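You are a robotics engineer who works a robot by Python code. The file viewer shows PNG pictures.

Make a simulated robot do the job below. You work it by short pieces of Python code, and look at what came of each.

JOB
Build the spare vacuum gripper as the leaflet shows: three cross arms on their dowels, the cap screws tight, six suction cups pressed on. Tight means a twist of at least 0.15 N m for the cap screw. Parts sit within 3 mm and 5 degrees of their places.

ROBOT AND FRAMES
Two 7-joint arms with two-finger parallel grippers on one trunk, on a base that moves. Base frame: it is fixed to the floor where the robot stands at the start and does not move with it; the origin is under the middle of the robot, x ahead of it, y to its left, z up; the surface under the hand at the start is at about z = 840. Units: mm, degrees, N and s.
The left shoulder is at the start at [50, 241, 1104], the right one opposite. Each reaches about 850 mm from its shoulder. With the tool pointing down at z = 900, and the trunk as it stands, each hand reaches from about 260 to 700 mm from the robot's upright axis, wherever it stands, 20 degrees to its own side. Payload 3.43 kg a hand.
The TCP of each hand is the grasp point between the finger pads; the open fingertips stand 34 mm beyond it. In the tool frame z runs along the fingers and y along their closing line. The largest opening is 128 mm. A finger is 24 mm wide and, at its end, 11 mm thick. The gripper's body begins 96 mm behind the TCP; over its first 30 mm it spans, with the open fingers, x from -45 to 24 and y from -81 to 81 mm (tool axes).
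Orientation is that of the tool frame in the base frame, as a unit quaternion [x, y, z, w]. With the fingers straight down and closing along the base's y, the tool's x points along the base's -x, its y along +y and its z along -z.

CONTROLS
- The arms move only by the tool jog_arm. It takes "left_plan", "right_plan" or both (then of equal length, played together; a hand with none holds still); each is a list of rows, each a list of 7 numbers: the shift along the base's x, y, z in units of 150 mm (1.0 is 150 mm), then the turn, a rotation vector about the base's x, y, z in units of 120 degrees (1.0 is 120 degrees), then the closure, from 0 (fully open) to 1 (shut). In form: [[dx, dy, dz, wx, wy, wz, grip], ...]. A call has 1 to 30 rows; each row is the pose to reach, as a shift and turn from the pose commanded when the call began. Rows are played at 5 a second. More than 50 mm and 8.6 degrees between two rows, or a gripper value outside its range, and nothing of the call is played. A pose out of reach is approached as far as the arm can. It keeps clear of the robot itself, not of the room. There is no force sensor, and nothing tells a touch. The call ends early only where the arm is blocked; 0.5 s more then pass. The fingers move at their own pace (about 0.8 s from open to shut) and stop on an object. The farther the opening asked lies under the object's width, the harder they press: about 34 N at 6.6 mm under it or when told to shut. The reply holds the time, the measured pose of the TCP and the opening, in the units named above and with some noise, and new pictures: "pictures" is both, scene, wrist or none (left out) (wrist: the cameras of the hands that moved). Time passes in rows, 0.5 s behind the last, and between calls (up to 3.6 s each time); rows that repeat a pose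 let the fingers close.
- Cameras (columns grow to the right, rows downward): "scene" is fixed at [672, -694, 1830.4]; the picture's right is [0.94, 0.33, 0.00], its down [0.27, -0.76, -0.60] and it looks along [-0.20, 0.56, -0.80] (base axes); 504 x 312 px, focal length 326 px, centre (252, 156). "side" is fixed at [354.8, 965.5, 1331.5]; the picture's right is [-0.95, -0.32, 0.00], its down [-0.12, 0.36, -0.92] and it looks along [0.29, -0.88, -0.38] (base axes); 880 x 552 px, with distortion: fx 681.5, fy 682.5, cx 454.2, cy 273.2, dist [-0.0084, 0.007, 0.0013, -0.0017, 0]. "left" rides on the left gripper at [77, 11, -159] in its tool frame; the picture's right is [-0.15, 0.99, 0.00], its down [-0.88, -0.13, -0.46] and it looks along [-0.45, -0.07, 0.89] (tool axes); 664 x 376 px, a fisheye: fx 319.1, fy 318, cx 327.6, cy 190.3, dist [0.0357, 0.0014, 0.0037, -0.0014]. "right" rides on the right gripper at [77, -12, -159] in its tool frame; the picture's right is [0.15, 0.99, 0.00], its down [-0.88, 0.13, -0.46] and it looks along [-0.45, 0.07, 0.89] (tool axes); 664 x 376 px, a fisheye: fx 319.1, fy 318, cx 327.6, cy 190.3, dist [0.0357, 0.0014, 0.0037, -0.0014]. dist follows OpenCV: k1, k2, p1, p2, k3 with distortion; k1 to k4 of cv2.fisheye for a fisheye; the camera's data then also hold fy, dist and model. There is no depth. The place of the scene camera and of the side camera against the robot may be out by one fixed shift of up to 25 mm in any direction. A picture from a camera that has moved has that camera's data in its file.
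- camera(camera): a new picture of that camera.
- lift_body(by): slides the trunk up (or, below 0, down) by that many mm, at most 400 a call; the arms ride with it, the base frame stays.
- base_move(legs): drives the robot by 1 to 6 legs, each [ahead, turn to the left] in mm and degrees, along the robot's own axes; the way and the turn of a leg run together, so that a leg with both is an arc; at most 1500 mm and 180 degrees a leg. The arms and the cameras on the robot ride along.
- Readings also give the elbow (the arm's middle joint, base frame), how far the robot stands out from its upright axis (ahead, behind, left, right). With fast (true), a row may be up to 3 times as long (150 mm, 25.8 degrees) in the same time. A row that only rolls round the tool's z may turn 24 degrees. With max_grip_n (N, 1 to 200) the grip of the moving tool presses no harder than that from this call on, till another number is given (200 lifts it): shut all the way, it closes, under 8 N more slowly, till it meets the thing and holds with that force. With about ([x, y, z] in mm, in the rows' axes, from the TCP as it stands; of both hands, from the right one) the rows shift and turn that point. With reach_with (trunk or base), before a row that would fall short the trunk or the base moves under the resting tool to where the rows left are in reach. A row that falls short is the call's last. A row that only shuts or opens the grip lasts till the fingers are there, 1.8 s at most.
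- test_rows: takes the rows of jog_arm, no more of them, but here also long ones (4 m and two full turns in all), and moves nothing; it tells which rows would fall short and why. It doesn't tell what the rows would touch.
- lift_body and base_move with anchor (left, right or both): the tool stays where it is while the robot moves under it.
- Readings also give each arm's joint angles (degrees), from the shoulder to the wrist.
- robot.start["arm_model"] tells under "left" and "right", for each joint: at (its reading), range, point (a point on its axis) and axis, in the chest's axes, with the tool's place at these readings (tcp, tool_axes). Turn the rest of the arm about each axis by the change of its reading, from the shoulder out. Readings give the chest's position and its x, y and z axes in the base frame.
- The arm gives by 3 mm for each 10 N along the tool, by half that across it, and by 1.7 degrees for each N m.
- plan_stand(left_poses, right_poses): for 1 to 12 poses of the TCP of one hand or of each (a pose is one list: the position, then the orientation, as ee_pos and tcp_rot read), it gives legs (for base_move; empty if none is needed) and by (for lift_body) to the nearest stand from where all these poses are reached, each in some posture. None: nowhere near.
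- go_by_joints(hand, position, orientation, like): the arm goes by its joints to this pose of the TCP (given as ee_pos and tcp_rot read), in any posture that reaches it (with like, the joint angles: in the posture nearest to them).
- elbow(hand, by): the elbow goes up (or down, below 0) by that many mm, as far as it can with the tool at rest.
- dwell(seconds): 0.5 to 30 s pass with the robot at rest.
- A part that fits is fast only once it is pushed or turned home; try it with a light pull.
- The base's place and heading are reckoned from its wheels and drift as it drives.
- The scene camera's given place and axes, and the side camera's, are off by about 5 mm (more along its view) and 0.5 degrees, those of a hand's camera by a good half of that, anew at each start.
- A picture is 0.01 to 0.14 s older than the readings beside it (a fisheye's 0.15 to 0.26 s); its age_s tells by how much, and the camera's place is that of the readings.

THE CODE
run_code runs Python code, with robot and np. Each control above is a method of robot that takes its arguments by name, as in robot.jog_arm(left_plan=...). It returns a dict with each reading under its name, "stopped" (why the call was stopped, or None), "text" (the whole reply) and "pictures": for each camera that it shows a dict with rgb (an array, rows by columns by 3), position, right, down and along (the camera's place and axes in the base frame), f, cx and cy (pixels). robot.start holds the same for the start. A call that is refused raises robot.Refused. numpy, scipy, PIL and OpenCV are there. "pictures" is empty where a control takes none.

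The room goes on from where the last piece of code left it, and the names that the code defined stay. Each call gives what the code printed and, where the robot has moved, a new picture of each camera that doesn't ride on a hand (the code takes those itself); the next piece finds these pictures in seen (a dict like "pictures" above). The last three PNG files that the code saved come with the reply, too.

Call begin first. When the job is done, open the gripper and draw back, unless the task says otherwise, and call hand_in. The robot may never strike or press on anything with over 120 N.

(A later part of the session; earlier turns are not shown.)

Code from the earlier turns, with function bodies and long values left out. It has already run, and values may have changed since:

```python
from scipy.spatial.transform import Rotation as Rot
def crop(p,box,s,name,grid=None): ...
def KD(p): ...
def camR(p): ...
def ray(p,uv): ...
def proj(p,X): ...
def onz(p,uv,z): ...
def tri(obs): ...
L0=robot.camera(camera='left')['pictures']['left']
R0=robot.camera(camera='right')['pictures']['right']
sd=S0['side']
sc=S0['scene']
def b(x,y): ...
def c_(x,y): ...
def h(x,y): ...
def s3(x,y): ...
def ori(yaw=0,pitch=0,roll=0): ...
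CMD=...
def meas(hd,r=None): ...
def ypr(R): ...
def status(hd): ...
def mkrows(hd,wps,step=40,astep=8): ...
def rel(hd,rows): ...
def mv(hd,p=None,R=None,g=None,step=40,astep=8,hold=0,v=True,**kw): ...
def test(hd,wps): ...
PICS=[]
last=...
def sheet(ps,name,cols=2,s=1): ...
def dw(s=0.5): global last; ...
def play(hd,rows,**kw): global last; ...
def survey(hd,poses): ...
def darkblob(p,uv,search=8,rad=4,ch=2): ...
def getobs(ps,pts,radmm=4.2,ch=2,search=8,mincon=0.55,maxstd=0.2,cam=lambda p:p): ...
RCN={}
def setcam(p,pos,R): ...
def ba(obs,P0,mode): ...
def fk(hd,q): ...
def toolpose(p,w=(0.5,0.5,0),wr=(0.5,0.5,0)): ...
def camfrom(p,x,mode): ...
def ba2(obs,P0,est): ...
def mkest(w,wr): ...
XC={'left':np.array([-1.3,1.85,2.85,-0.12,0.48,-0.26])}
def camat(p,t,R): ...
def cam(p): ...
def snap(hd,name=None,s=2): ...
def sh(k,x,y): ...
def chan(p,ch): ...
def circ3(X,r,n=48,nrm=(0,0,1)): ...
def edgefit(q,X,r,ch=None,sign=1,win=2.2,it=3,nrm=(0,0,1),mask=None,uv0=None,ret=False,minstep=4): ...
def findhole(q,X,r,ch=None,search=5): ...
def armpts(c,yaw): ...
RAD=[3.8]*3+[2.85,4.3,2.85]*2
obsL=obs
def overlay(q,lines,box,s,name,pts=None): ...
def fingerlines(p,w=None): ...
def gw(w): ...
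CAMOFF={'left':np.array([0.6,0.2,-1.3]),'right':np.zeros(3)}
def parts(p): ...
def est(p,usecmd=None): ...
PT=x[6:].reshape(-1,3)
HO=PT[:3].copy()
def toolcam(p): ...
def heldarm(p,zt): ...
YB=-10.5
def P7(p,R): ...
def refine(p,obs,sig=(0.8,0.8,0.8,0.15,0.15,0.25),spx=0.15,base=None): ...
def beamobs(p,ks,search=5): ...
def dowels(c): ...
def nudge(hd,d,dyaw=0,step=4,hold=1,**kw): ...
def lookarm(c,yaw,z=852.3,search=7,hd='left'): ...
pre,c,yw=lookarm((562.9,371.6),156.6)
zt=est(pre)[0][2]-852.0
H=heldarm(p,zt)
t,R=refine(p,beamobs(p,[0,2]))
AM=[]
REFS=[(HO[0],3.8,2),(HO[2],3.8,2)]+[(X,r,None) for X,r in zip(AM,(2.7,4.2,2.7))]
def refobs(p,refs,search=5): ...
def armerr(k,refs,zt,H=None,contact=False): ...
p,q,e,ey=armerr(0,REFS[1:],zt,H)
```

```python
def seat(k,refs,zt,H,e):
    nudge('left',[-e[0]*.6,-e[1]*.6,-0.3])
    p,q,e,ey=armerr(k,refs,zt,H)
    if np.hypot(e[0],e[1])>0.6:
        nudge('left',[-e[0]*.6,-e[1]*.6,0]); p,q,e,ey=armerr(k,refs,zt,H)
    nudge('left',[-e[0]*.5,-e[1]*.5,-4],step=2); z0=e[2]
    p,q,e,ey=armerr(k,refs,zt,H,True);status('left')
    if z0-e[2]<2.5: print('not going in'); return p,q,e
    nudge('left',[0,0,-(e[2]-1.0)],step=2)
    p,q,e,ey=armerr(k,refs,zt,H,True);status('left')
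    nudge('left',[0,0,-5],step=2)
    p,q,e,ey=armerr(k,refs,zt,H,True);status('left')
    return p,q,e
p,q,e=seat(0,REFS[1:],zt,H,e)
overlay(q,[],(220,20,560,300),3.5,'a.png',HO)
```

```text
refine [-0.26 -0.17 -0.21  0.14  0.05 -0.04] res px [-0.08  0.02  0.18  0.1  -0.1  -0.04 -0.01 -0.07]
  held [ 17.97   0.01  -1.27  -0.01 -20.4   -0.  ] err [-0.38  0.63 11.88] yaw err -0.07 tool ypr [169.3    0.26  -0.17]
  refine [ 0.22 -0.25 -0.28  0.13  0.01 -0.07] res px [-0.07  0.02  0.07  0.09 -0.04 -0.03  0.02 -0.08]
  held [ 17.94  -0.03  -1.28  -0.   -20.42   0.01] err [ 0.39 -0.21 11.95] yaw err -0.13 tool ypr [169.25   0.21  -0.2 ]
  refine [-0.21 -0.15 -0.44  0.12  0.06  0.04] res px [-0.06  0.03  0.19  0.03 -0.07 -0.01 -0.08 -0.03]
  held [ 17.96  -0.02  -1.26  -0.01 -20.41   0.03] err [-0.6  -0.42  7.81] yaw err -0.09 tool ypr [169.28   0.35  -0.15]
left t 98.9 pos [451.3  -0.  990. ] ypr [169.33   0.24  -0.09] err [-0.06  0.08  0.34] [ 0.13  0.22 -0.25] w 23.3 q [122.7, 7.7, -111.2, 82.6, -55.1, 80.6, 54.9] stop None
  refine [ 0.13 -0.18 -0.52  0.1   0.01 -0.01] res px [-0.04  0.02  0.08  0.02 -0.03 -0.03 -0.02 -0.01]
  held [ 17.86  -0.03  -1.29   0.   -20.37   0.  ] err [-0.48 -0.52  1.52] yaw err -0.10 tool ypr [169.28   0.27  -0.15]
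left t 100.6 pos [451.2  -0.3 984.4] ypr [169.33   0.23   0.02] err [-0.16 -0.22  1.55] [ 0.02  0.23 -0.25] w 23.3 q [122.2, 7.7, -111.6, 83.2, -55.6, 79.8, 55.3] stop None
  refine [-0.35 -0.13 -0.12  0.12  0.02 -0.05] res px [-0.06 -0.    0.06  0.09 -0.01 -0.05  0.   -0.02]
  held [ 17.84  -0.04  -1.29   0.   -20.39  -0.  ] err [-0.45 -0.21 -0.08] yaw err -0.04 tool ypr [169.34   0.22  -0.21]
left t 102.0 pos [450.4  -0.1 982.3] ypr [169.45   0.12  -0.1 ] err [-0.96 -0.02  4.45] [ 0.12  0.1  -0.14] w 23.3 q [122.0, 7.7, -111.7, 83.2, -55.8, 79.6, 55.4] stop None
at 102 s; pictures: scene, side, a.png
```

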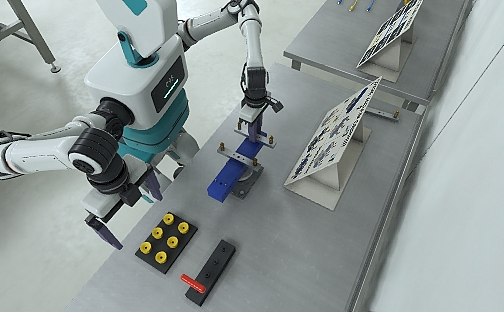

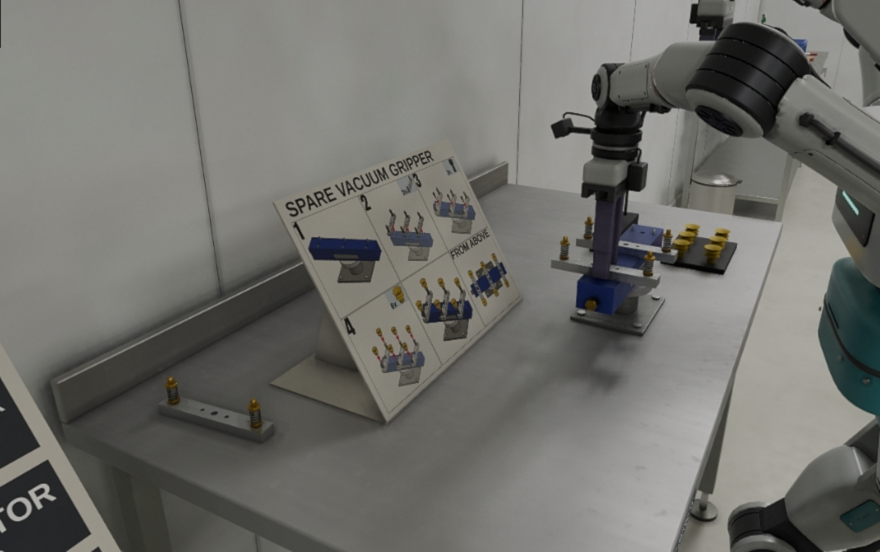

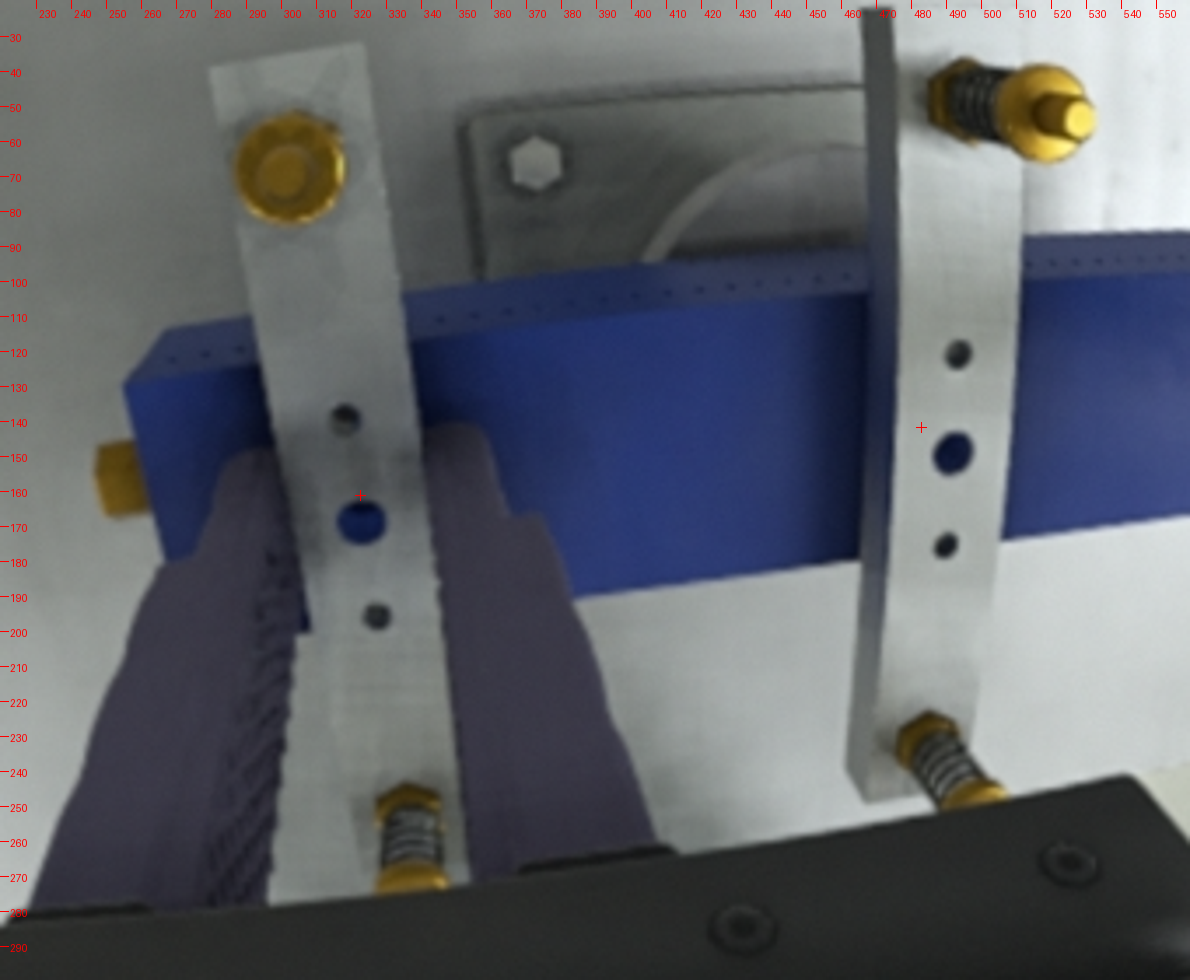

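```python
nudge('left',[0,0,-3.5],step=2);p,q,e,ey=armerr(0,REFS[1:],zt,H,True);status('left')
nudge('left',[0,0,7.5],step=4)
mv('left',g=gw(60),hold=3)
mv('left',CMD['left'][0]+[0,0,65],step=20,hold=1);dw(0.5)
pa=snap('left')
ps=survey('left',[((400,-60,1050),ori(169.5)),((440,-20,1050),ori(80)),((480,-60,1050),ori(YB)),((420,-50,1050),ori(YB))])
psBeam=[pa]+ps
sheet(psBeam[:4],'a.png',2,1.3)
```

```text
refine [-0.68  0.17 -0.38  0.17 -0.   -0.05] res px [-0.07 -0.02  0.04  0.04  0.    0.01  0.   -0.01]
  held [ 17.96  -0.07  -1.31  -0.02 -20.4    0.03] err [-0.48 -0.43 -0.13] yaw err -0.02 tool ypr [169.36   0.16  -0.16]
left t 103.2 pos [450.4  -0.2 982.3] ypr [169.45   0.11   0.01] err [-0.96 -0.12  7.95] [ 0.01  0.11 -0.14] w 23.3 q [122.0, 7.7, -111.6, 83.1, -55.8, 79.6, 55.4] stop None
left t 106.0 pos [450.9   0.2 982.8] ypr [169.79   0.34   0.03] err [-0.46  0.28  0.95] [0.03 0.34 0.2 ] w 60.4 q [122.0, 7.7, -111.6, 83.0, -55.6, 79.9, 55.7] stop None
left t 107.4 pos [ 452.2    1.5 1047.8] ypr [169.79   0.34   0.03] err [0.84 1.58 0.95] [0.03 0.34 0.2 ] w 60.4 q [126.9, 6.8, -108.7, 76.7, -51.1, 87.6, 52.5] stop None
left t 109.6 pos [ 398.2  -58.6 1050. ] ypr [169.33  -0.02   0.23] err [-1.8  1.4  0. ] [-0.23  0.02 -0.17] w 60.4 q [129.3, 0.3, -105.0, 79.9, -48.6, 85.2, 61.8] stop None
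     60 [  74.69   10.67 -156.2 ] [  76.81   12.11 -156.12] [-27.08   0.16  98.61]
left t 113.1 pos [ 438.5  -20.2 1048.9] ypr [80.02 -0.07 -0.09] err [-1.5 -0.2 -1.1] [-0.09 -0.07  0.02] w 60.4 q [118.0, 6.4, -93.8, 77.0, -62.9, 95.5, -29.1] stop None
     61 [  78.64   12.94 -157.  ] [  78.38   11.29 -158.02] [-27.18  -0.15  98.51]
left t 116.6 pos [ 481.1  -58.6 1051.3] ypr [-10.55  -0.14   0.22] err [1.1 1.4 1.3] [ 0.24  0.09 -0.05] w 60.4 q [111.2, -5.1, -86.6, 56.4, -73.0, 102.8, -126.6] stop None
     62 [  76.83   11.19 -157.3 ] [  78.03   10.13 -155.78] [-27.03   0.13  98.46]
left t 118.3 pos [ 419.5  -49.  1049.6] ypr [-10.55  -0.     0.  ] err [-0.5  1.  -0.4] [ 0.    0.   -0.05] w 60.4 q [111.8, 2.2, -84.0, 76.7, -70.0, 101.2, -112.9] stop None
     63 [  78.52   12.09 -156.7 ] [  77.86   11.13 -157.1 ] [-27.12  -0.07  98.36]
at 118 s; pictures: scene, side, a.png
```

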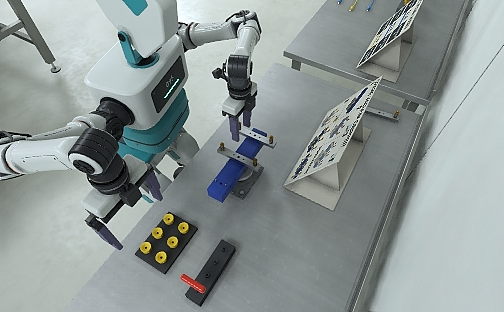

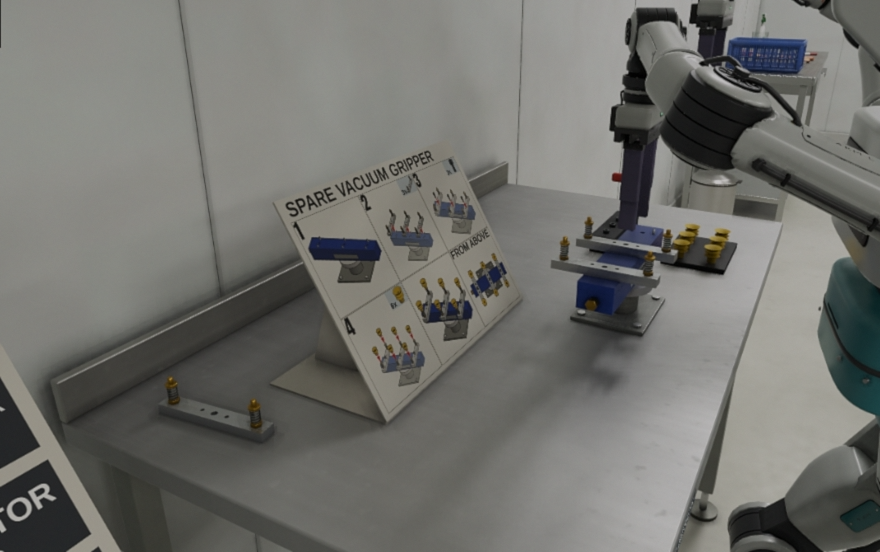

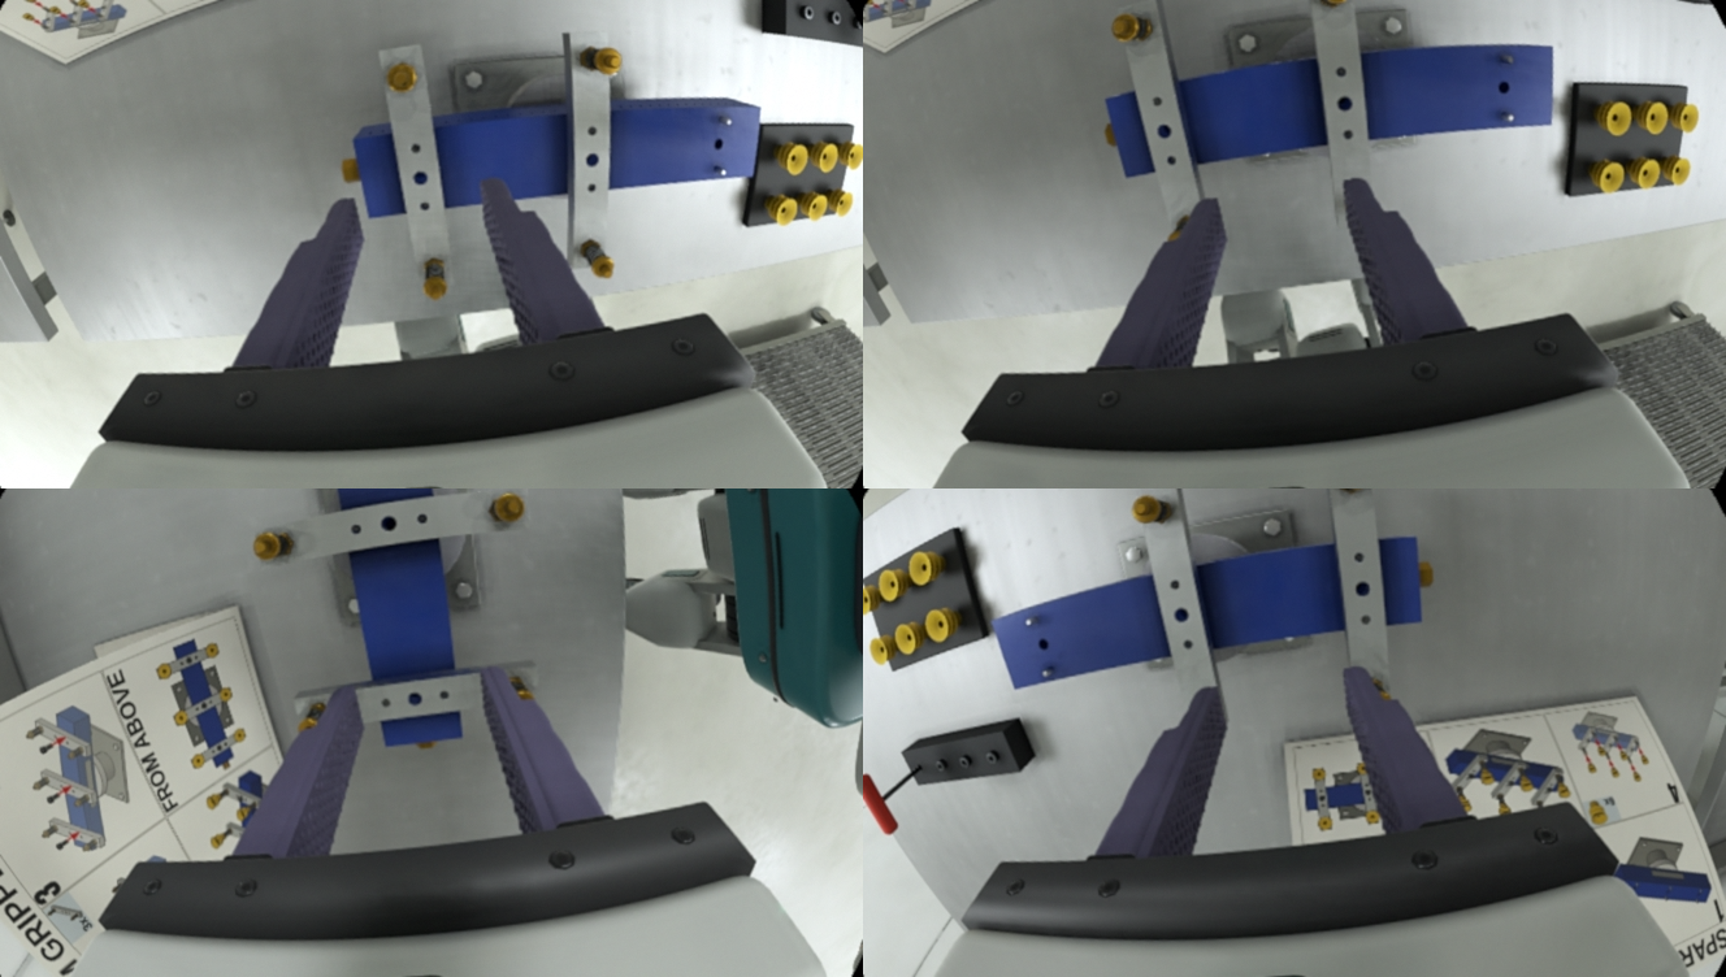

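```python
Z_ARM=958.2
AL=armpts(np.r_[HO[0][:2],Z_ARM],YB);AM=armpts(np.r_[HO[1][:2],Z_ARM],YB)
PT2=np.vstack([PT,AL,AM]);RAD2=RAD+[2.7,4.2,2.7]*2
obs=list(obsL)
for p in psBeam:
    q=cam(p)
    for k in [2,9,10,11,12,13,14]:
        e=findhole(q,PT2[k],RAD2[k],2 if k<3 else 0,4)
        if e: obs.append((p,k,e[0],e[1]))
x,res=ba2(obs,PT2,est); print(x[:6],'\n',x[6:].reshape(-1,3)[[0,1,2,9,10,11,12,13,14]],res.std(),len(obs)-len(obsL))
xL=x.copy(); obsL2=obs
mv('left',(400,280,1080),ori(20),v=False)
RCN['right']=Rot.from_quat(robot.start['right_tcp_rot']).inv()*Rot.from_matrix(camR(R0))
test('right',[((400,-300,1100),ori(YB)),((420,-160,1050),ori(YB)),((450,0,1050),ori(YB)),((450,0,990),ori(YB))])
test('right',[((400,-300,1100),ori(YB)),((420,-160,1050),ori(80)),((420,-160,1050),ori(169))])
```

```text
[-0.89  1.99  2.83 -0.22  0.44 -0.23] 
 [[ 449.85    0.42  945.03]
 [ 429.91 -107.79  944.82]
 [ 409.95 -216.45  944.39]
 [ 431.65    3.82  958.55]
 [ 450.4     0.45  959.03]
 [ 469.12   -2.81  958.57]
 [ 410.98 -104.12  958.47]
 [ 429.74 -107.55  958.66]
 [ 448.42 -111.01  958.46]] 0.20773193043514196 30
right hand would fall short: row 3, 4 (row 3: joint 1, 2 at its end (1 is at the shoulder); short by 134.0 mm and 0.0 degrees; another posture of the arm reaches the last pose; with reach_with the robot looks for a place from which the rows are in reach)
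right hand would fall short: row 2, 3 (row 2: joint 1, 7 at its end (1 is at the shoulder); short by 41.0 mm and 24.0 degrees; another posture of the arm reaches the last pose; with reach_with the robot looks for a place from which the rows are in reach)
at 120 s; pictures: scene, side
```

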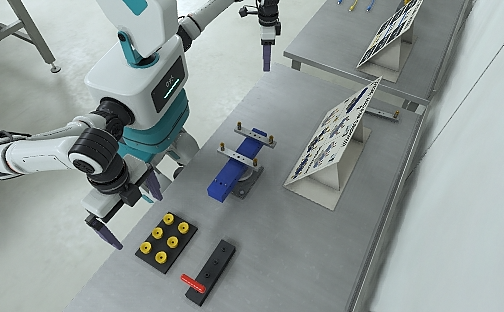

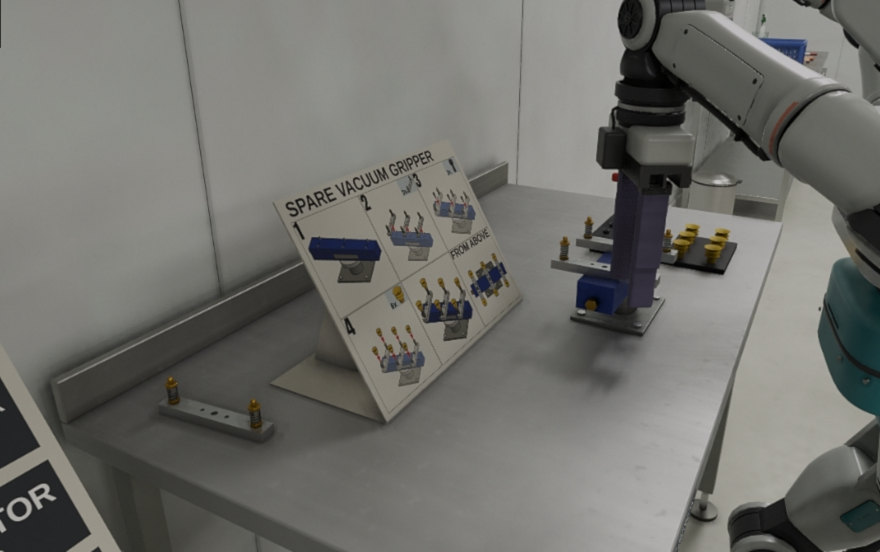

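```python
XC['left']=xL[:6].copy(); PT2=xL[6:].reshape(-1,3); HO=PT2[:3].copy()
ql=[111.8,2.2,-84.0,76.7,-70.0,101.2,-112.9]
t,R=fk('left',ql);print(t,ypr(R))
t,R=fk('right',ql);print(t,ypr(R))
def chain(hd,q):
    m=robot.start['arm_model'][hd]; R=Rot.identity(); t=np.zeros(3); pts=[]
    for a,pt,ax,qi in zip(m['at'],m['point'],m['axis'],q):
        pts.append(R.apply(pt)+t)
        ax=np.array(ax)/np.linalg.norm(ax); Ri=Rot.from_rotvec(ax*(qi-a),degrees=True); ti=np.array(pt)-Ri.apply(pt)
        t=R.apply(ti)+t; R=R*Ri
    return np.array(pts)
print(chain('left',ql),chain('right',ql))
print(last['right_joint angles'],chain('right',last['right_joint angles']))
```

```text
[418.65 -48.92 -53.93] [-10.54  -0.01   0.03]
[418.57  48.69 -53.82] [10.53 -0.   -0.03]
[[ 50.   176.7    0.  ]
 [ 50.   241.1    0.  ]
 [136.33 244.73  34.51]
 [337.56 233.14 117.21]
 [375.78 146.51 142.56]
 [418.65 -49.06 182.07]
 [418.64 -48.96 127.07]] [[  50.   -176.8     0.  ]
 [  50.   -241.2     0.  ]
 [ 136.18 -244.81   34.53]
 [ 337.54 -233.29  117.36]
 [ 375.71 -146.62  142.61]
 [ 418.52   48.85  182.18]
 [ 418.55   48.8   127.18]]
[2.9, 124.8, 19.8, 82.9, -55.1, 113.4, -164.5] [[  50.   -176.8     0.  ]
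 [  50.   -241.2     0.  ]
 [  47.36 -317.46   53.  ]
 [  59.59 -491.87  183.27]
 [ 144.55 -499.91  231.48]
 [ 331.14 -481.41  311.78]
 [ 330.9  -481.43  256.78]]
at 120 s; pictures: none, as the robot has not moved
```

```python
def gobj(hd,p,R,like=None):
    global last
    kw={} if like is None else {'like':[float(v) for v in like]}
    last=robot.go_by_joints(hand=hd,position=[float(v) for v in p],orientation=[float(v) for v in R.as_quat()],**kw)
    CMD[hd][0]=np.array(p,float);CMD[hd][1]=R; status(hd)
gobj('right',(400,-400,1150),ori(YB),[130,62,-100,100,-60,105,-115])
print(last['text'])
test('right',[((400,-300,1100),ori(YB)),((420,-160,1050),ori(YB)),((450,0,1050),ori(YB)),((450,0,990),ori(YB)),((514,-12,1060),ori(YB)),((385,12,1060),ori(YB))])
test('right',[((400,-300,1100),ori(YB)),((420,-160,1050),ori(-90)),((420,-160,1050),ori(-170))])
test('right',[((280,-360,1000),ori(YB)),((280,-360,890),ori(YB)),((260,-470,890),ori(YB)),((470,-520,990),ori(YB))])
```

```text
right t 125.8 pos [ 399.9 -401.  1150.2] ypr [-10.44   0.34   0.03] err [-0.1 -1.   0.2] [-0.03 -0.34  0.06] w 127.9 q [149.0, 58.7, -119.0, 85.2, -63.0, 115.0, -144.6] stop None
time: 125.8
left_ee_pos: [398.0, 279.4, 1079.2]
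left_tcp_rot: [-0.172, 0.985, 0.0, 0.001]
left_gripper_width: 60.4
left_joint angles: [123.5, 55.9, -92.8, 103.6, -65.2, 109.3, -108.6]
left_elbow: [209.7, 490.4, 1207.4]
right_ee_pos: [399.9, -401.0, 1150.2]
right_tcp_rot: [0.091, 0.996, 0.0, 0.003]
right_gripper_width: 127.9
right_joint angles: [149.0, 58.7, -119.0, 85.2, -63.0, 115.0, -144.6]
right_elbow: [148.1, -496.7, 1245.5]
trunk travel left (down, up): [-275.0, 126.0]
robot x, y, heading: [-1.8, -1.4, -0.1]
stands out: [447.0, 280.0, 550.0, 563.0]
chest position: [0.5, -0.1, 1104.2]
chest axes: [[1.0, 0.0, -0.0001], [0.0, 1.0, 0.0], [0.0001, 0.0, 1.0]]
every row is in reach
every row is in reach
every row is in reach
at 126 s; pictures: scene, side
```

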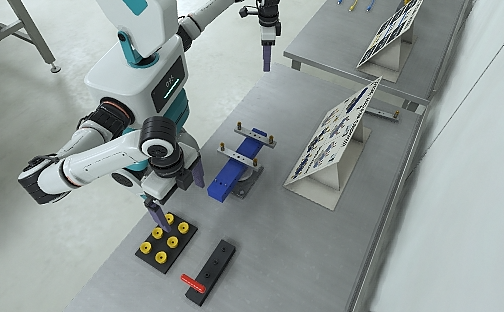

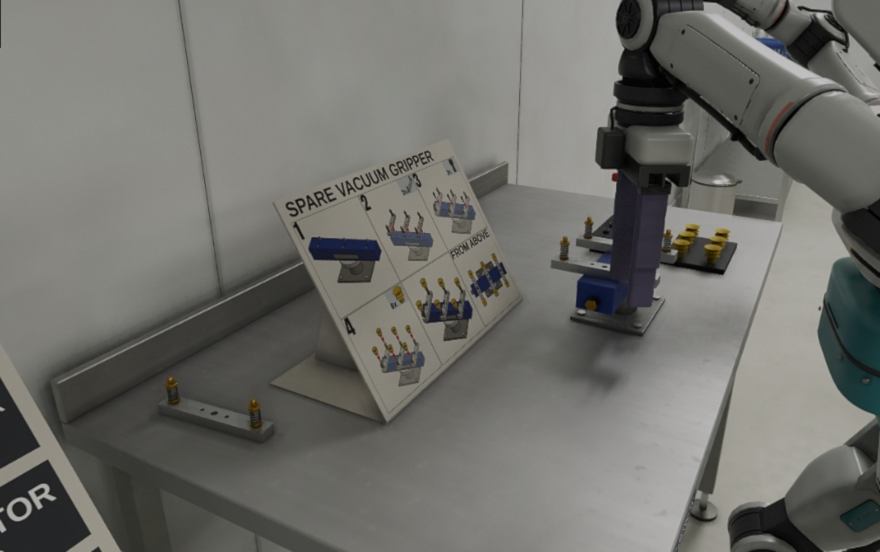

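```python
mv('right',(410,-250,1080),ori(YB),v=False)
psR=survey('right',[((420,-160,1055),ori(YB)),((470,-110,1052),ori(YB)),((440,-60,1052),ori(YB)),((440,-90,1055),ori(20)),((430,-110,1055),ori(-55)),((425,-130,1055),ori(-100)),((425,-110,1055),ori(-145)),((420,-100,1055),ori(-185)),((425,-110,1055),ori(-100)),((470,-110,1060),ori(YB,22)),((430,-110,1075),ori(YB,0,20)),((430,-110,1075),ori(YB,0,-20))])
sheet(psR,'a.png',3,0.9)
```

```text
right t 129.2 pos [ 420.9 -159.2 1055.3] ypr [-10.67  -0.02   0.23] err [0.9 0.8 0.3] [ 0.23 -0.02 -0.17] w 127.9 q [135.5, 34.4, -114.7, 99.7, -53.6, 88.3, -112.8] stop None
     64 [  74.01  -11.68 -159.3 ] [  74.77  -12.22 -159.02] [-27.18   0.13  81.74]
right t 130.7 pos [ 469.6 -110.5 1054.2] ypr [-10.55  -0.02   0.23] err [-0.4 -0.5  2.2] [ 0.23 -0.02 -0.05] w 127.9 q [130.2, 22.5, -113.9, 84.6, -53.0, 88.2, -115.9] stop None
     65 [  75.96  -12.15 -160.5 ] [  75.7   -11.02 -158.32] [-27.16   0.14  81.52]
right t 132.2 pos [ 441.1  -58.9 1053. ] ypr [-10.55  -0.01   0.11] err [1.1 1.1 1. ] [ 0.11 -0.01 -0.05] w 127.9 q [131.4, 17.1, -112.0, 87.5, -50.3, 85.7, -108.5] stop None
     66 [  75.52  -12.88 -160.  ] [  76.41  -13.92 -159.01] [-27.13   0.06  81.63]
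right t 134.1 pos [ 439.7  -89.4 1055.4] ypr [19.81  0.32 -0.17] err [-0.3  0.6  0.4] [-0.05 -0.36 -0.19] w 127.9 q [128.7, 23.3, -107.5, 90.6, -55.2, 89.7, -138.1] stop None
     67 [  76.22  -12.06 -159.4 ] [  75.22  -13.45 -159.38] [-27.3   -0.13  81.78]
right t 137.3 pos [ 430.1 -109.7 1054.1] ypr [-55.03   0.05   0.15] err [ 0.1  0.3 -0.9] [ 0.05 -0.15 -0.03] w 127.9 q [139.6, 23.1, -121.6, 94.5, -45.7, 82.0, -69.9] stop None
     68 [  75.49  -11.23 -159.6 ] [  75.16  -11.08 -160.59] [-27.1   -0.    81.66]
right t 139.8 pos [ 424.4 -129.5 1054.3] ypr [-99.82   0.16   0.01] err [-0.6  0.5 -0.7] [-0.16  0.01  0.18] w 127.9 q [142.5, 25.3, -125.0, 97.0, -44.6, 81.0, -27.2] stop None
     69 [  76.55  -10.45 -158.9 ] [  75.74   -9.49 -159.82] [-27.13   0.01  81.48]
right t 142.1 pos [ 424.6 -111.  1055.6] ypr [-144.83   -0.      0.  ] err [-0.4 -1.   0.6] [0.   0.   0.17] w 127.9 q [143.2, 21.7, -126.0, 95.8, -42.2, 79.1, 18.0] stop None
     70 [  76.97  -10.2  -158.4 ] [  77.9   -10.56 -157.8 ] [-27.09  -0.03  81.52]
right t 144.2 pos [ 418.7 -100.6 1054.6] ypr [174.96  -0.12   0.11] err [-1.3 -0.6 -0.4] [-0.12 -0.11 -0.04] w 127.9 q [144.4, 19.7, -126.8, 96.2, -40.3, 77.8, 58.7] stop None
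     71 [  76.93  -11.05 -159.  ] [  78.5   -11.51 -159.26] [-27.06   0.19  81.66]
right t 147.5 pos [ 425.2 -109.5 1055.2] ypr [-99.98  -0.01   0.16] err [0.2 0.5 0.2] [-0.01 -0.16  0.02] w 127.9 q [132.3, 27.0, -110.8, 96.0, -53.3, 87.7, -18.8] stop None
     72 [  76.5   -10.75 -158.6 ] [  76.01  -10.38 -158.41] [-27.11   0.21  81.64]
right t 151.3 pos [ 471.1 -109.9 1058.9] ypr [-10.52  21.76   0.04] err [ 1.1  0.1 -1.1] [ 0.08  0.23 -0.01] w 127.9 q [128.7, 28.7, -103.2, 104.7, -77.7, 85.6, -96.8] stop None
     73 [  75.33  -12.19 -159.1 ] [  76.57  -12.44 -160.21] [-27.07   0.05  81.71]
right t 153.2 pos [ 429.6 -109.5 1074.3] ypr [-10.49   0.    20.14] err [-0.4  0.5 -0.7] [ 0.13 -0.03  0.01] w 127.9 q [120.6, 42.6, -93.7, 101.6, -57.9, 82.9, -108.3] stop None
     74 [  76.51  -12.63 -159.01] [  76.02  -12.4  -159.84] [-27.02   0.09  81.47]
right t 155.4 pos [ 429.7 -110.6 1074.3] ypr [-10.48  -0.   -20.12] err [-0.3 -0.6 -0.7] [-0.11  0.03  0.02] w 127.9 q [129.2, 12.5, -108.5, 81.8, -57.3, 107.7, -108.0] stop None
     75 [  74.7   -11.1  -158.03] [  74.51  -11.04 -158.89] [-27.07  -0.21  81.65]
at 155 s; pictures: scene, side, a.png
```

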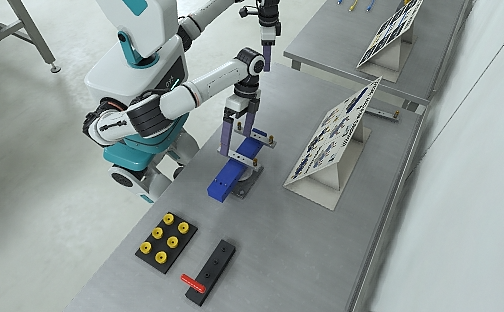

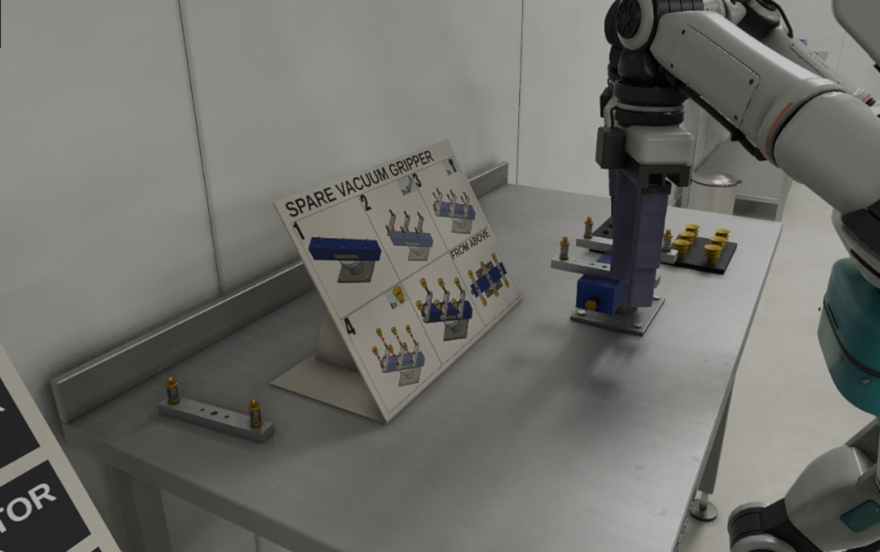

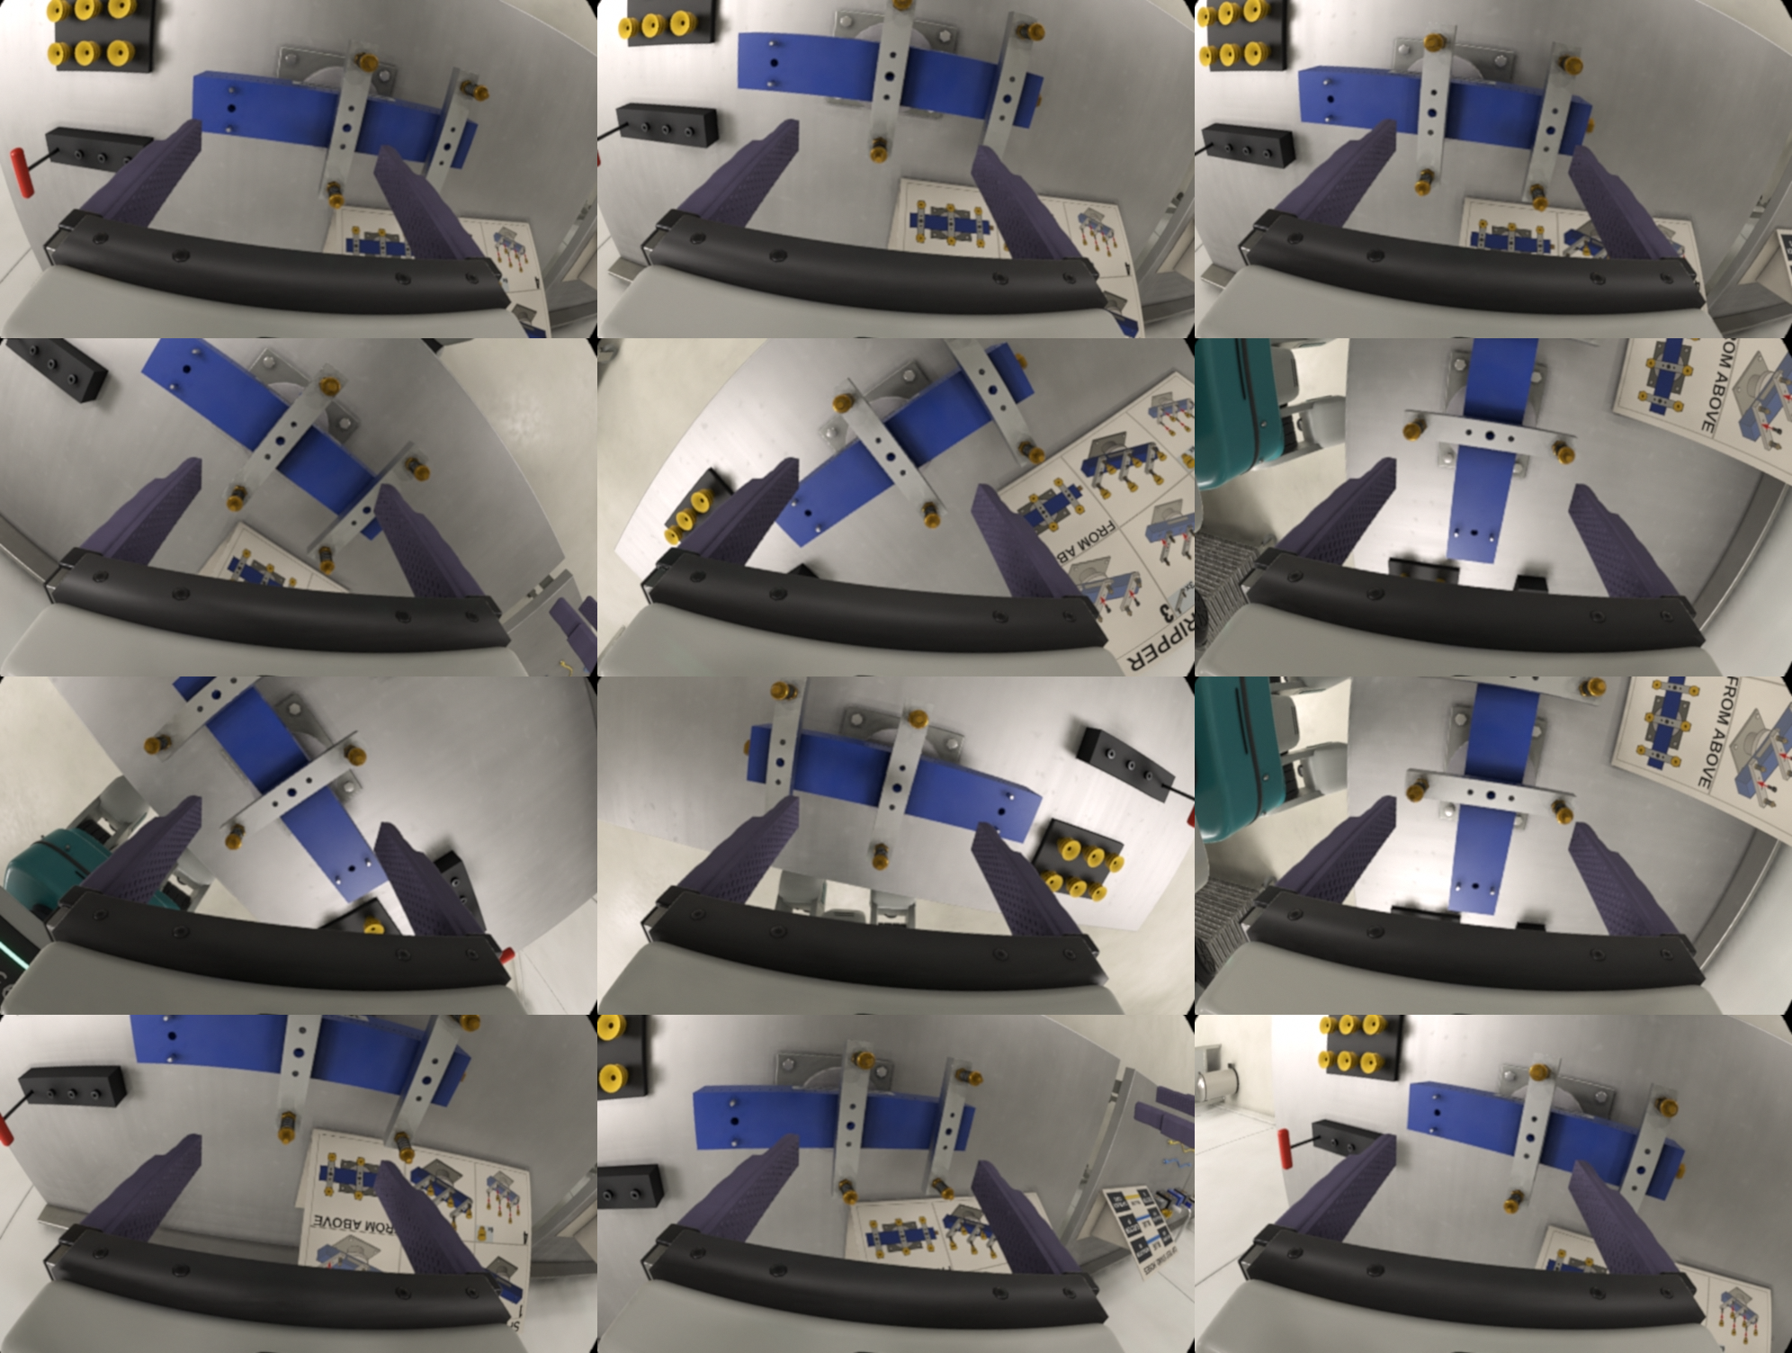

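```python
RCN['right']=Rot.concatenate([p['tR'].inv()*Rot.from_matrix(camR(p)) for p in psR]).mean()
CAMOFF['right']=np.array([1.0,-0.4,0.1]); XC['right']=np.zeros(6)
ks=[2,9,10,11,12,13,14]; PR=PT2[ks]; RR=[RAD2[k] for k in ks]
for it in range(2):
    obs=[]
    for p in psR:
        q=cam(p)
        for k in range(7):
            e=findhole(q,PR[k],RR[k],2 if k==0 else 0,8 if it==0 else 3)
            if e: obs.append((p,k,e[0],e[1]))
    x,res=ba2(obs,PR,est); XC['right']=x[:6].copy(); print(len(obs),x[:6],'\n',x[6:].reshape(-1,3)-PR,res.std())
obsR=obs;PRR=x[6:].reshape(-1,3)
print(np.c_[[o[0]['id'] for o in obs],res].T)
mv('right',(420,-250,1075),ori(YB),v=False)
psS=survey('right',[((480,-400,1030),ori(YB)),((540,-420,1025),ori(YB)),((480,-400,950),ori(-100)),((420,-400,950),ori(-100)),((330,-400,960),ori(YB)),((370,-420,950),ori(YB))])
sheet(psS,'a.png',2,1.3)
```

```text
76 [-1.18  4.37  2.29  0.22  0.02 -0.14] 
 [[-0.16  0.19  0.85]
 [-0.15  0.01  0.8 ]
 [-0.12  0.14  0.15]
 [-0.11  0.04  0.62]
 [-0.24  0.09  0.97]
 [-0.28  0.01  0.88]
 [-0.31  0.02  0.91]] 0.26397545384291904
76 [-1.18  4.37  2.3   0.22  0.02 -0.15] 
 [[-0.15  0.2   0.86]
 [-0.15  0.01  0.79]
 [-0.13  0.13  0.17]
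 [-0.11  0.04  0.62]
 [-0.24  0.08  0.98]
 [-0.28  0.01  0.88]
 [-0.31  0.02  0.92]] 0.2636013614741889
[[64.   64.   64.   64.   64.   64.   64.   65.   65.   65.   65.   65.   65.   65.   66.   66.   66.   66.   66.   66.   66.   67.   67.   67.   67.   67.
  67.   68.   68.   68.   68.   68.   68.   68.   69.   69.   69.   69.   70.   70.   70.   70.   70.   70.   71.   71.   71.   71.   71.   71.   71.   72.
  72.   72.   72.   73.   73.   73.   73.   73.   73.   73.   74.   74.   74.   74.   74.   74.   74.   75.   75.   75.   75.   75.   75.   75.  ]
 [ 0.32  0.38  0.4   0.42  0.38  0.44  0.47 -0.94  0.11  0.14  0.08 -0.32 -0.3  -0.44 -0.04  0.41  0.33  0.42  0.14  0.08  0.18  0.05 -0.06 -0.04 -0.15 -0.08
  -0.23 -0.4  -0.62 -0.51 -0.51 -0.58 -0.54 -0.57  0.35  0.44  0.41  0.41  0.12  0.04  0.08 -0.05  0.03 -0.08 -0.24  0.06  0.22  0.17  0.05 -0.04 -0.1   0.15
  -0.06 -0.06  0.02  0.35 -0.02  0.01  0.1   0.04  0.16  0.26 -0.03 -0.24 -0.08 -0.29 -0.17 -0.21 -0.15 -0.03 -0.2  -0.07 -0.03  0.04 -0.08 -0.01]
 [ 0.23  0.06 -0.04 -0.03  0.16  0.21  0.04  0.04  0.46  0.52  0.65  0.2   0.24  0.42  0.14  0.35  0.4   0.33  0.21  0.23  0.22 -0.18 -0.13 -0.2  -0.08 -0.26
  -0.3   0.19 -0.1   0.03  0.    0.12  0.16  0.14 -0.15 -0.25 -0.28 -0.13 -0.   -0.07 -0.15  0.06 -0.04  0.05  0.12 -0.04  0.08 -0.01  0.25  0.24  0.18 -0.26
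  -0.41 -0.29 -0.25 -0.01  0.09  0.08  0.16  0.1   0.09  0.06 -0.27 -0.17 -0.32 -0.2  -0.24 -0.32 -0.17 -0.17 -0.42 -0.32 -0.33 -0.24 -0.2  -0.29]]
right t 158.8 pos [ 477.3 -400.9 1030.5] ypr [-10.33   0.11   0.01] err [-2.7 -0.9  0.5] [-0.01 -0.11  0.17] w 127.9 q [129.0, 57.5, -117.1, 82.6, -71.1, 99.1, -147.9] stop None
     76 [  77.28  -14.32 -159.9 ] [  74.51  -12.69 -159.55] [-27.23  -0.02  81.37]
right t 160.4 pos [ 539.  -421.4 1024.2] ypr [-10.33   0.11   0.01] err [-1.  -1.4 -0.8] [-0.01 -0.11  0.17] w 127.9 q [121.1, 47.5, -115.9, 61.7, -71.1, 97.9, -158.9] stop None
     77 [  75.75  -12.72 -158.4 ] [  74.74  -10.9  -159.35] [-27.23  -0.09  81.44]
right t 163.8 pos [ 479.3 -400.5  949.3] ypr [-99.98   0.24   0.1 ] err [-0.7 -0.5 -0.7] [-0.25 -0.06  0.02] w 127.9 q [124.4, 59.8, -123.3, 88.4, -73.6, 87.9, -56.7] stop None
     78 [  76.68  -10.88 -157.8 ] [  76.64   -9.97 -158.83] [-27.29   0.06  81.51]
right t 165.5 pos [ 419.1 -400.4  950.3] ypr [-99.98   0.24   0.1 ] err [-0.9 -0.4  0.3] [-0.25 -0.06  0.02] w 127.9 q [129.7, 70.9, -122.8, 103.3, -77.3, 92.3, -51.1] stop None
     79 [  75.34  -11.56 -158.6 ] [  75.24  -10.43 -158.63] [-27.37   0.13  81.49]
right t 169.1 pos [ 329.6 -401.   959.8] ypr [-10.33   0.12  -0.1 ] err [-0.4 -1.  -0.2] [-0.12 -0.1   0.17] w 127.9 q [132.0, 87.4, -114.1, 121.3, -79.0, 104.1, -134.7] stop None
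     80 [  76.27  -13.22 -159.6 ] [  75.75  -12.22 -159.94] [-27.26   0.06  81.48]
right t 170.6 pos [ 370.8 -419.5  951.2] ypr [-10.33   0.12  -0.1 ] err [0.8 0.5 1.2] [-0.12 -0.1   0.17] w 127.9 q [127.9, 82.4, -116.2, 112.1, -81.4, 98.6, -140.4] stop None
     81 [  75.28  -11.41 -161.  ] [  75.67  -12.11 -159.94] [-27.3    0.08  81.55]
at 171 s; pictures: scene, side, a.png
```

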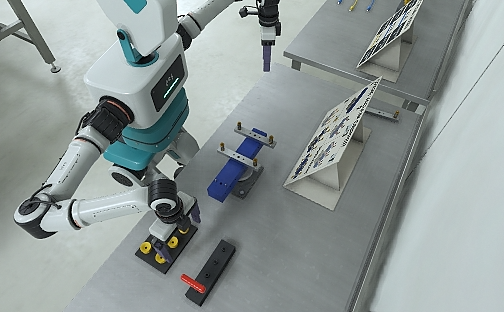

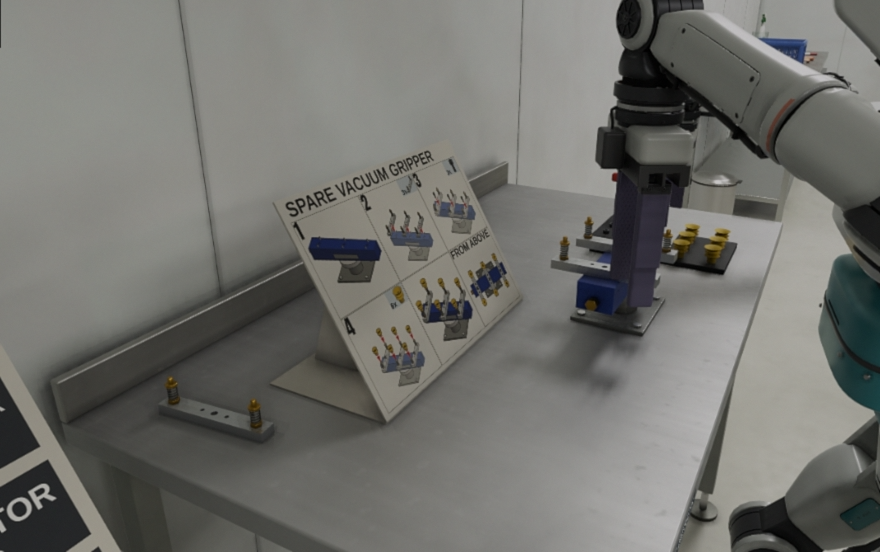

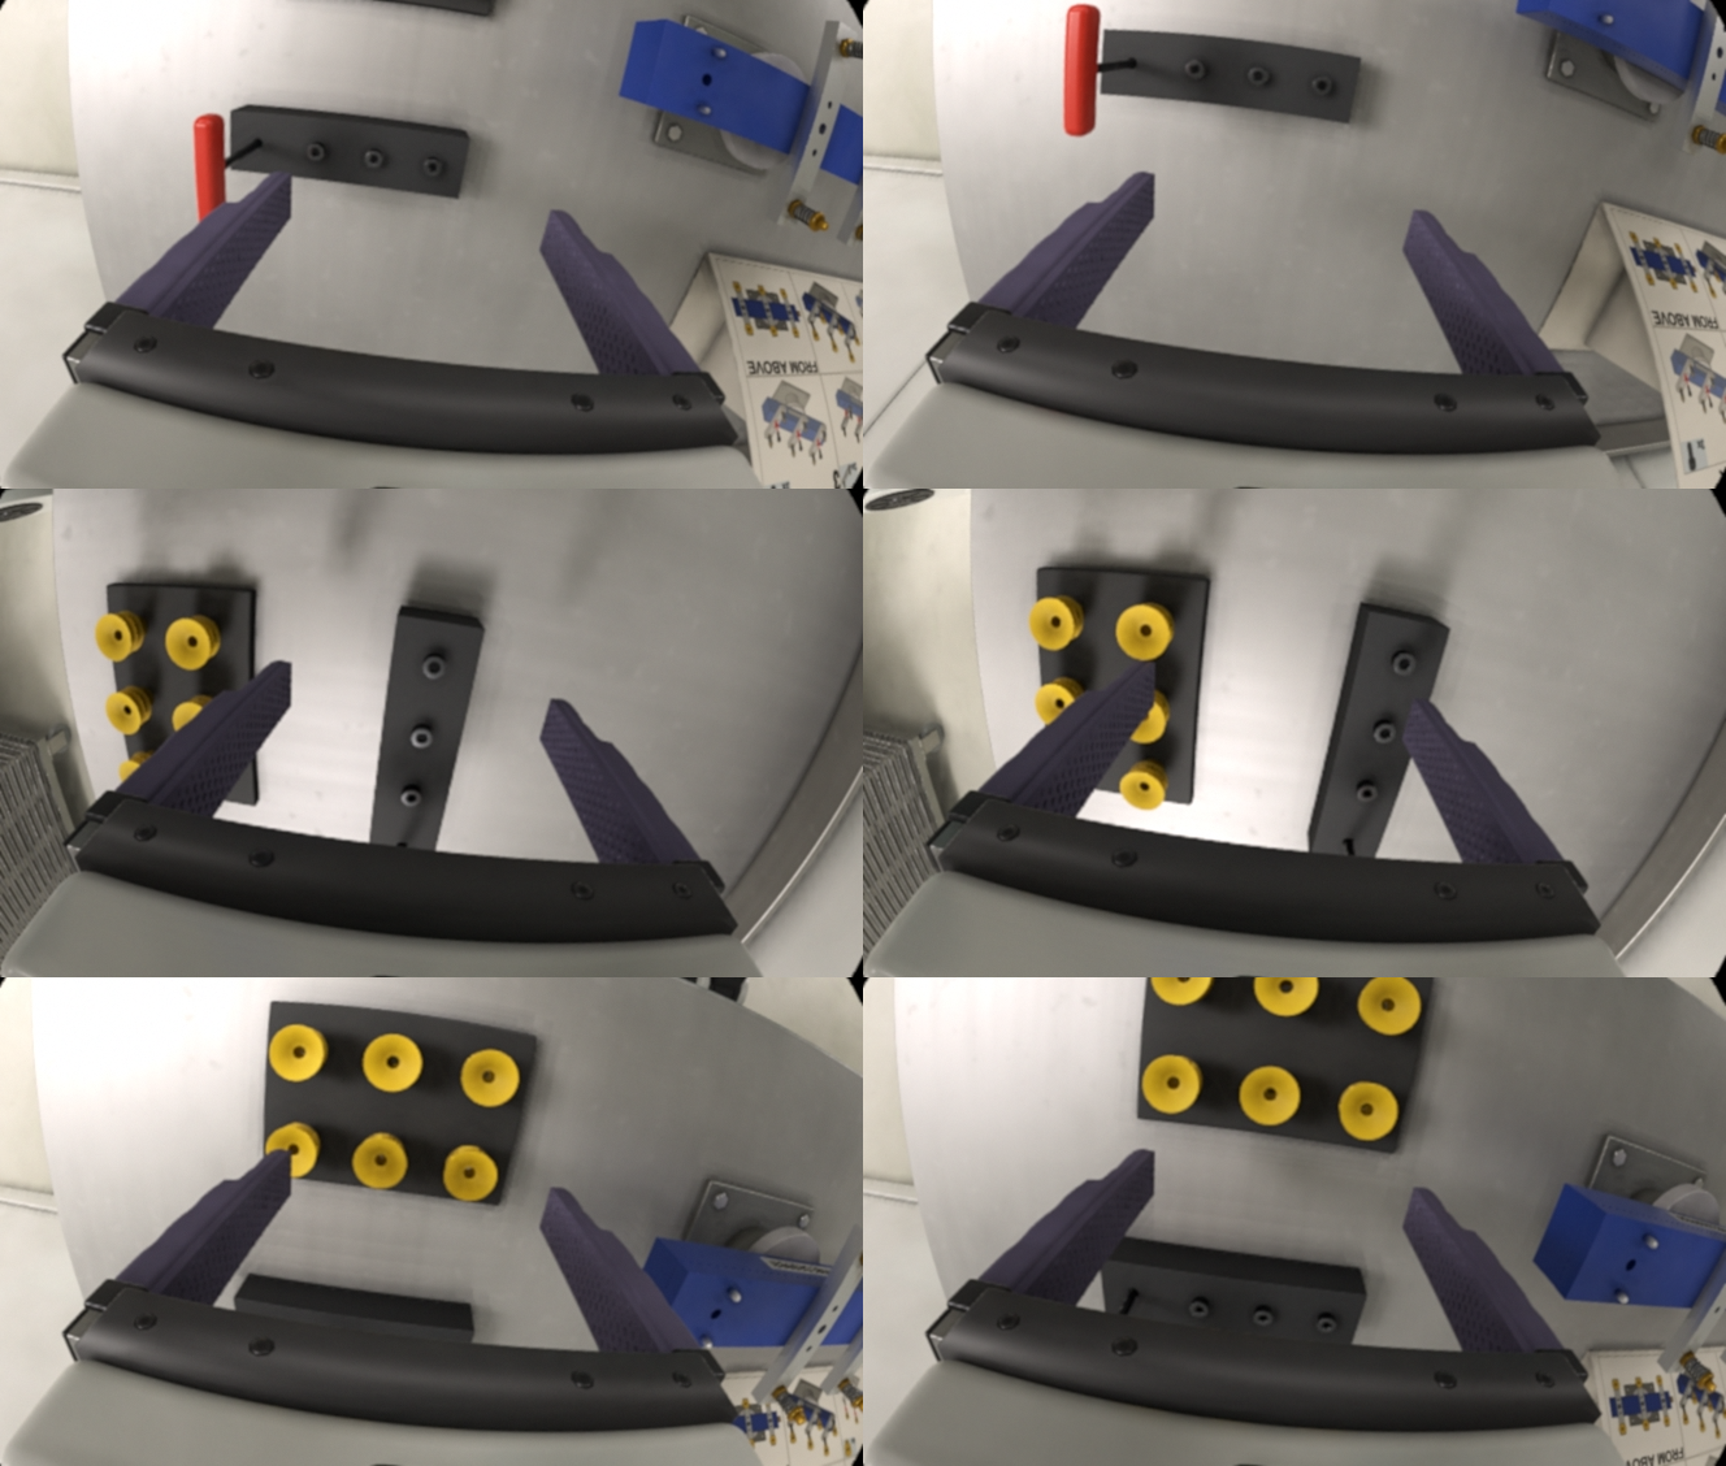

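```python
mv('right',(360,-380,1060),ori(YB),v=False)
mv('right',(360,-330,1110),ori(YB),g=gw(40))
sc2=snap('scene')
def uv_(X): 
    X=np.array(X,float).reshape(-1,3); return np.c_[X[:,0]*.9833-X[:,1]*.1822,X[:,0]*.1822+X[:,1]*.9833,X[:,2]]
print('stand foot',onz(sc,s3(167,208),0))
print('wheels',onz(cam(PICS[0]) if 0 else L0,[h(500,70),h(575,55),h(680,40),h(758,30)],100))
print('edge',uv_(onz(L0,[h(100,140),h(600,102),h(1000,142),h(1202,190),h(1248,203)],840)))
print('feet',uv_(onz(L0,[h(888,122),h(972,134),h(333,107)],0)),uv_(onz(sd,(703,510),0)))
a=PICS[72];b_=PICS[69];c2=PICS[61]
crop(a,(0,0,330,300),3,'a.png',20);crop(c2,(400,0,664,300),3,'b.png',20);crop(sc2,(0,0,300,230),4,'c.png',20)
print(last['stands out'])
```

```text
right t 172.9 pos [ 360.1 -332.  1110.3] ypr [-10.33   0.1    0.12] err [ 0.1 -2.   0.3] [ 0.1  -0.12  0.17] w 40.3 q [139.1, 63.9, -104.6, 105.5, -60.7, 112.6, -124.8] stop None
stand foot [[-1720.27   909.12     0.  ]]
wheels [[ 158.99 -260.79  100.  ]
 [ 158.72 -115.07  100.  ]
 [ 161.07   81.75  100.  ]
 [ 158.59  228.43  100.  ]]
edge [[ 233.28 -471.66  840.  ]
 [ 237.28   26.21  840.  ]
 [ 239.04  358.05  840.  ]
 [ 242.82  608.78  840.  ]
 [ 243.39  686.41  840.  ]]
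feet [[ 268.99  561.94    0.  ]
 [ 268.21  764.46    0.  ]
 [ 260.24 -634.92    0.  ]] [[ 292.51 -627.93    0.  ]]
[446.0, 280.0, 551.0, 578.0]
at 173 s; pictures: scene, side, a.png, b.png, c.png
```

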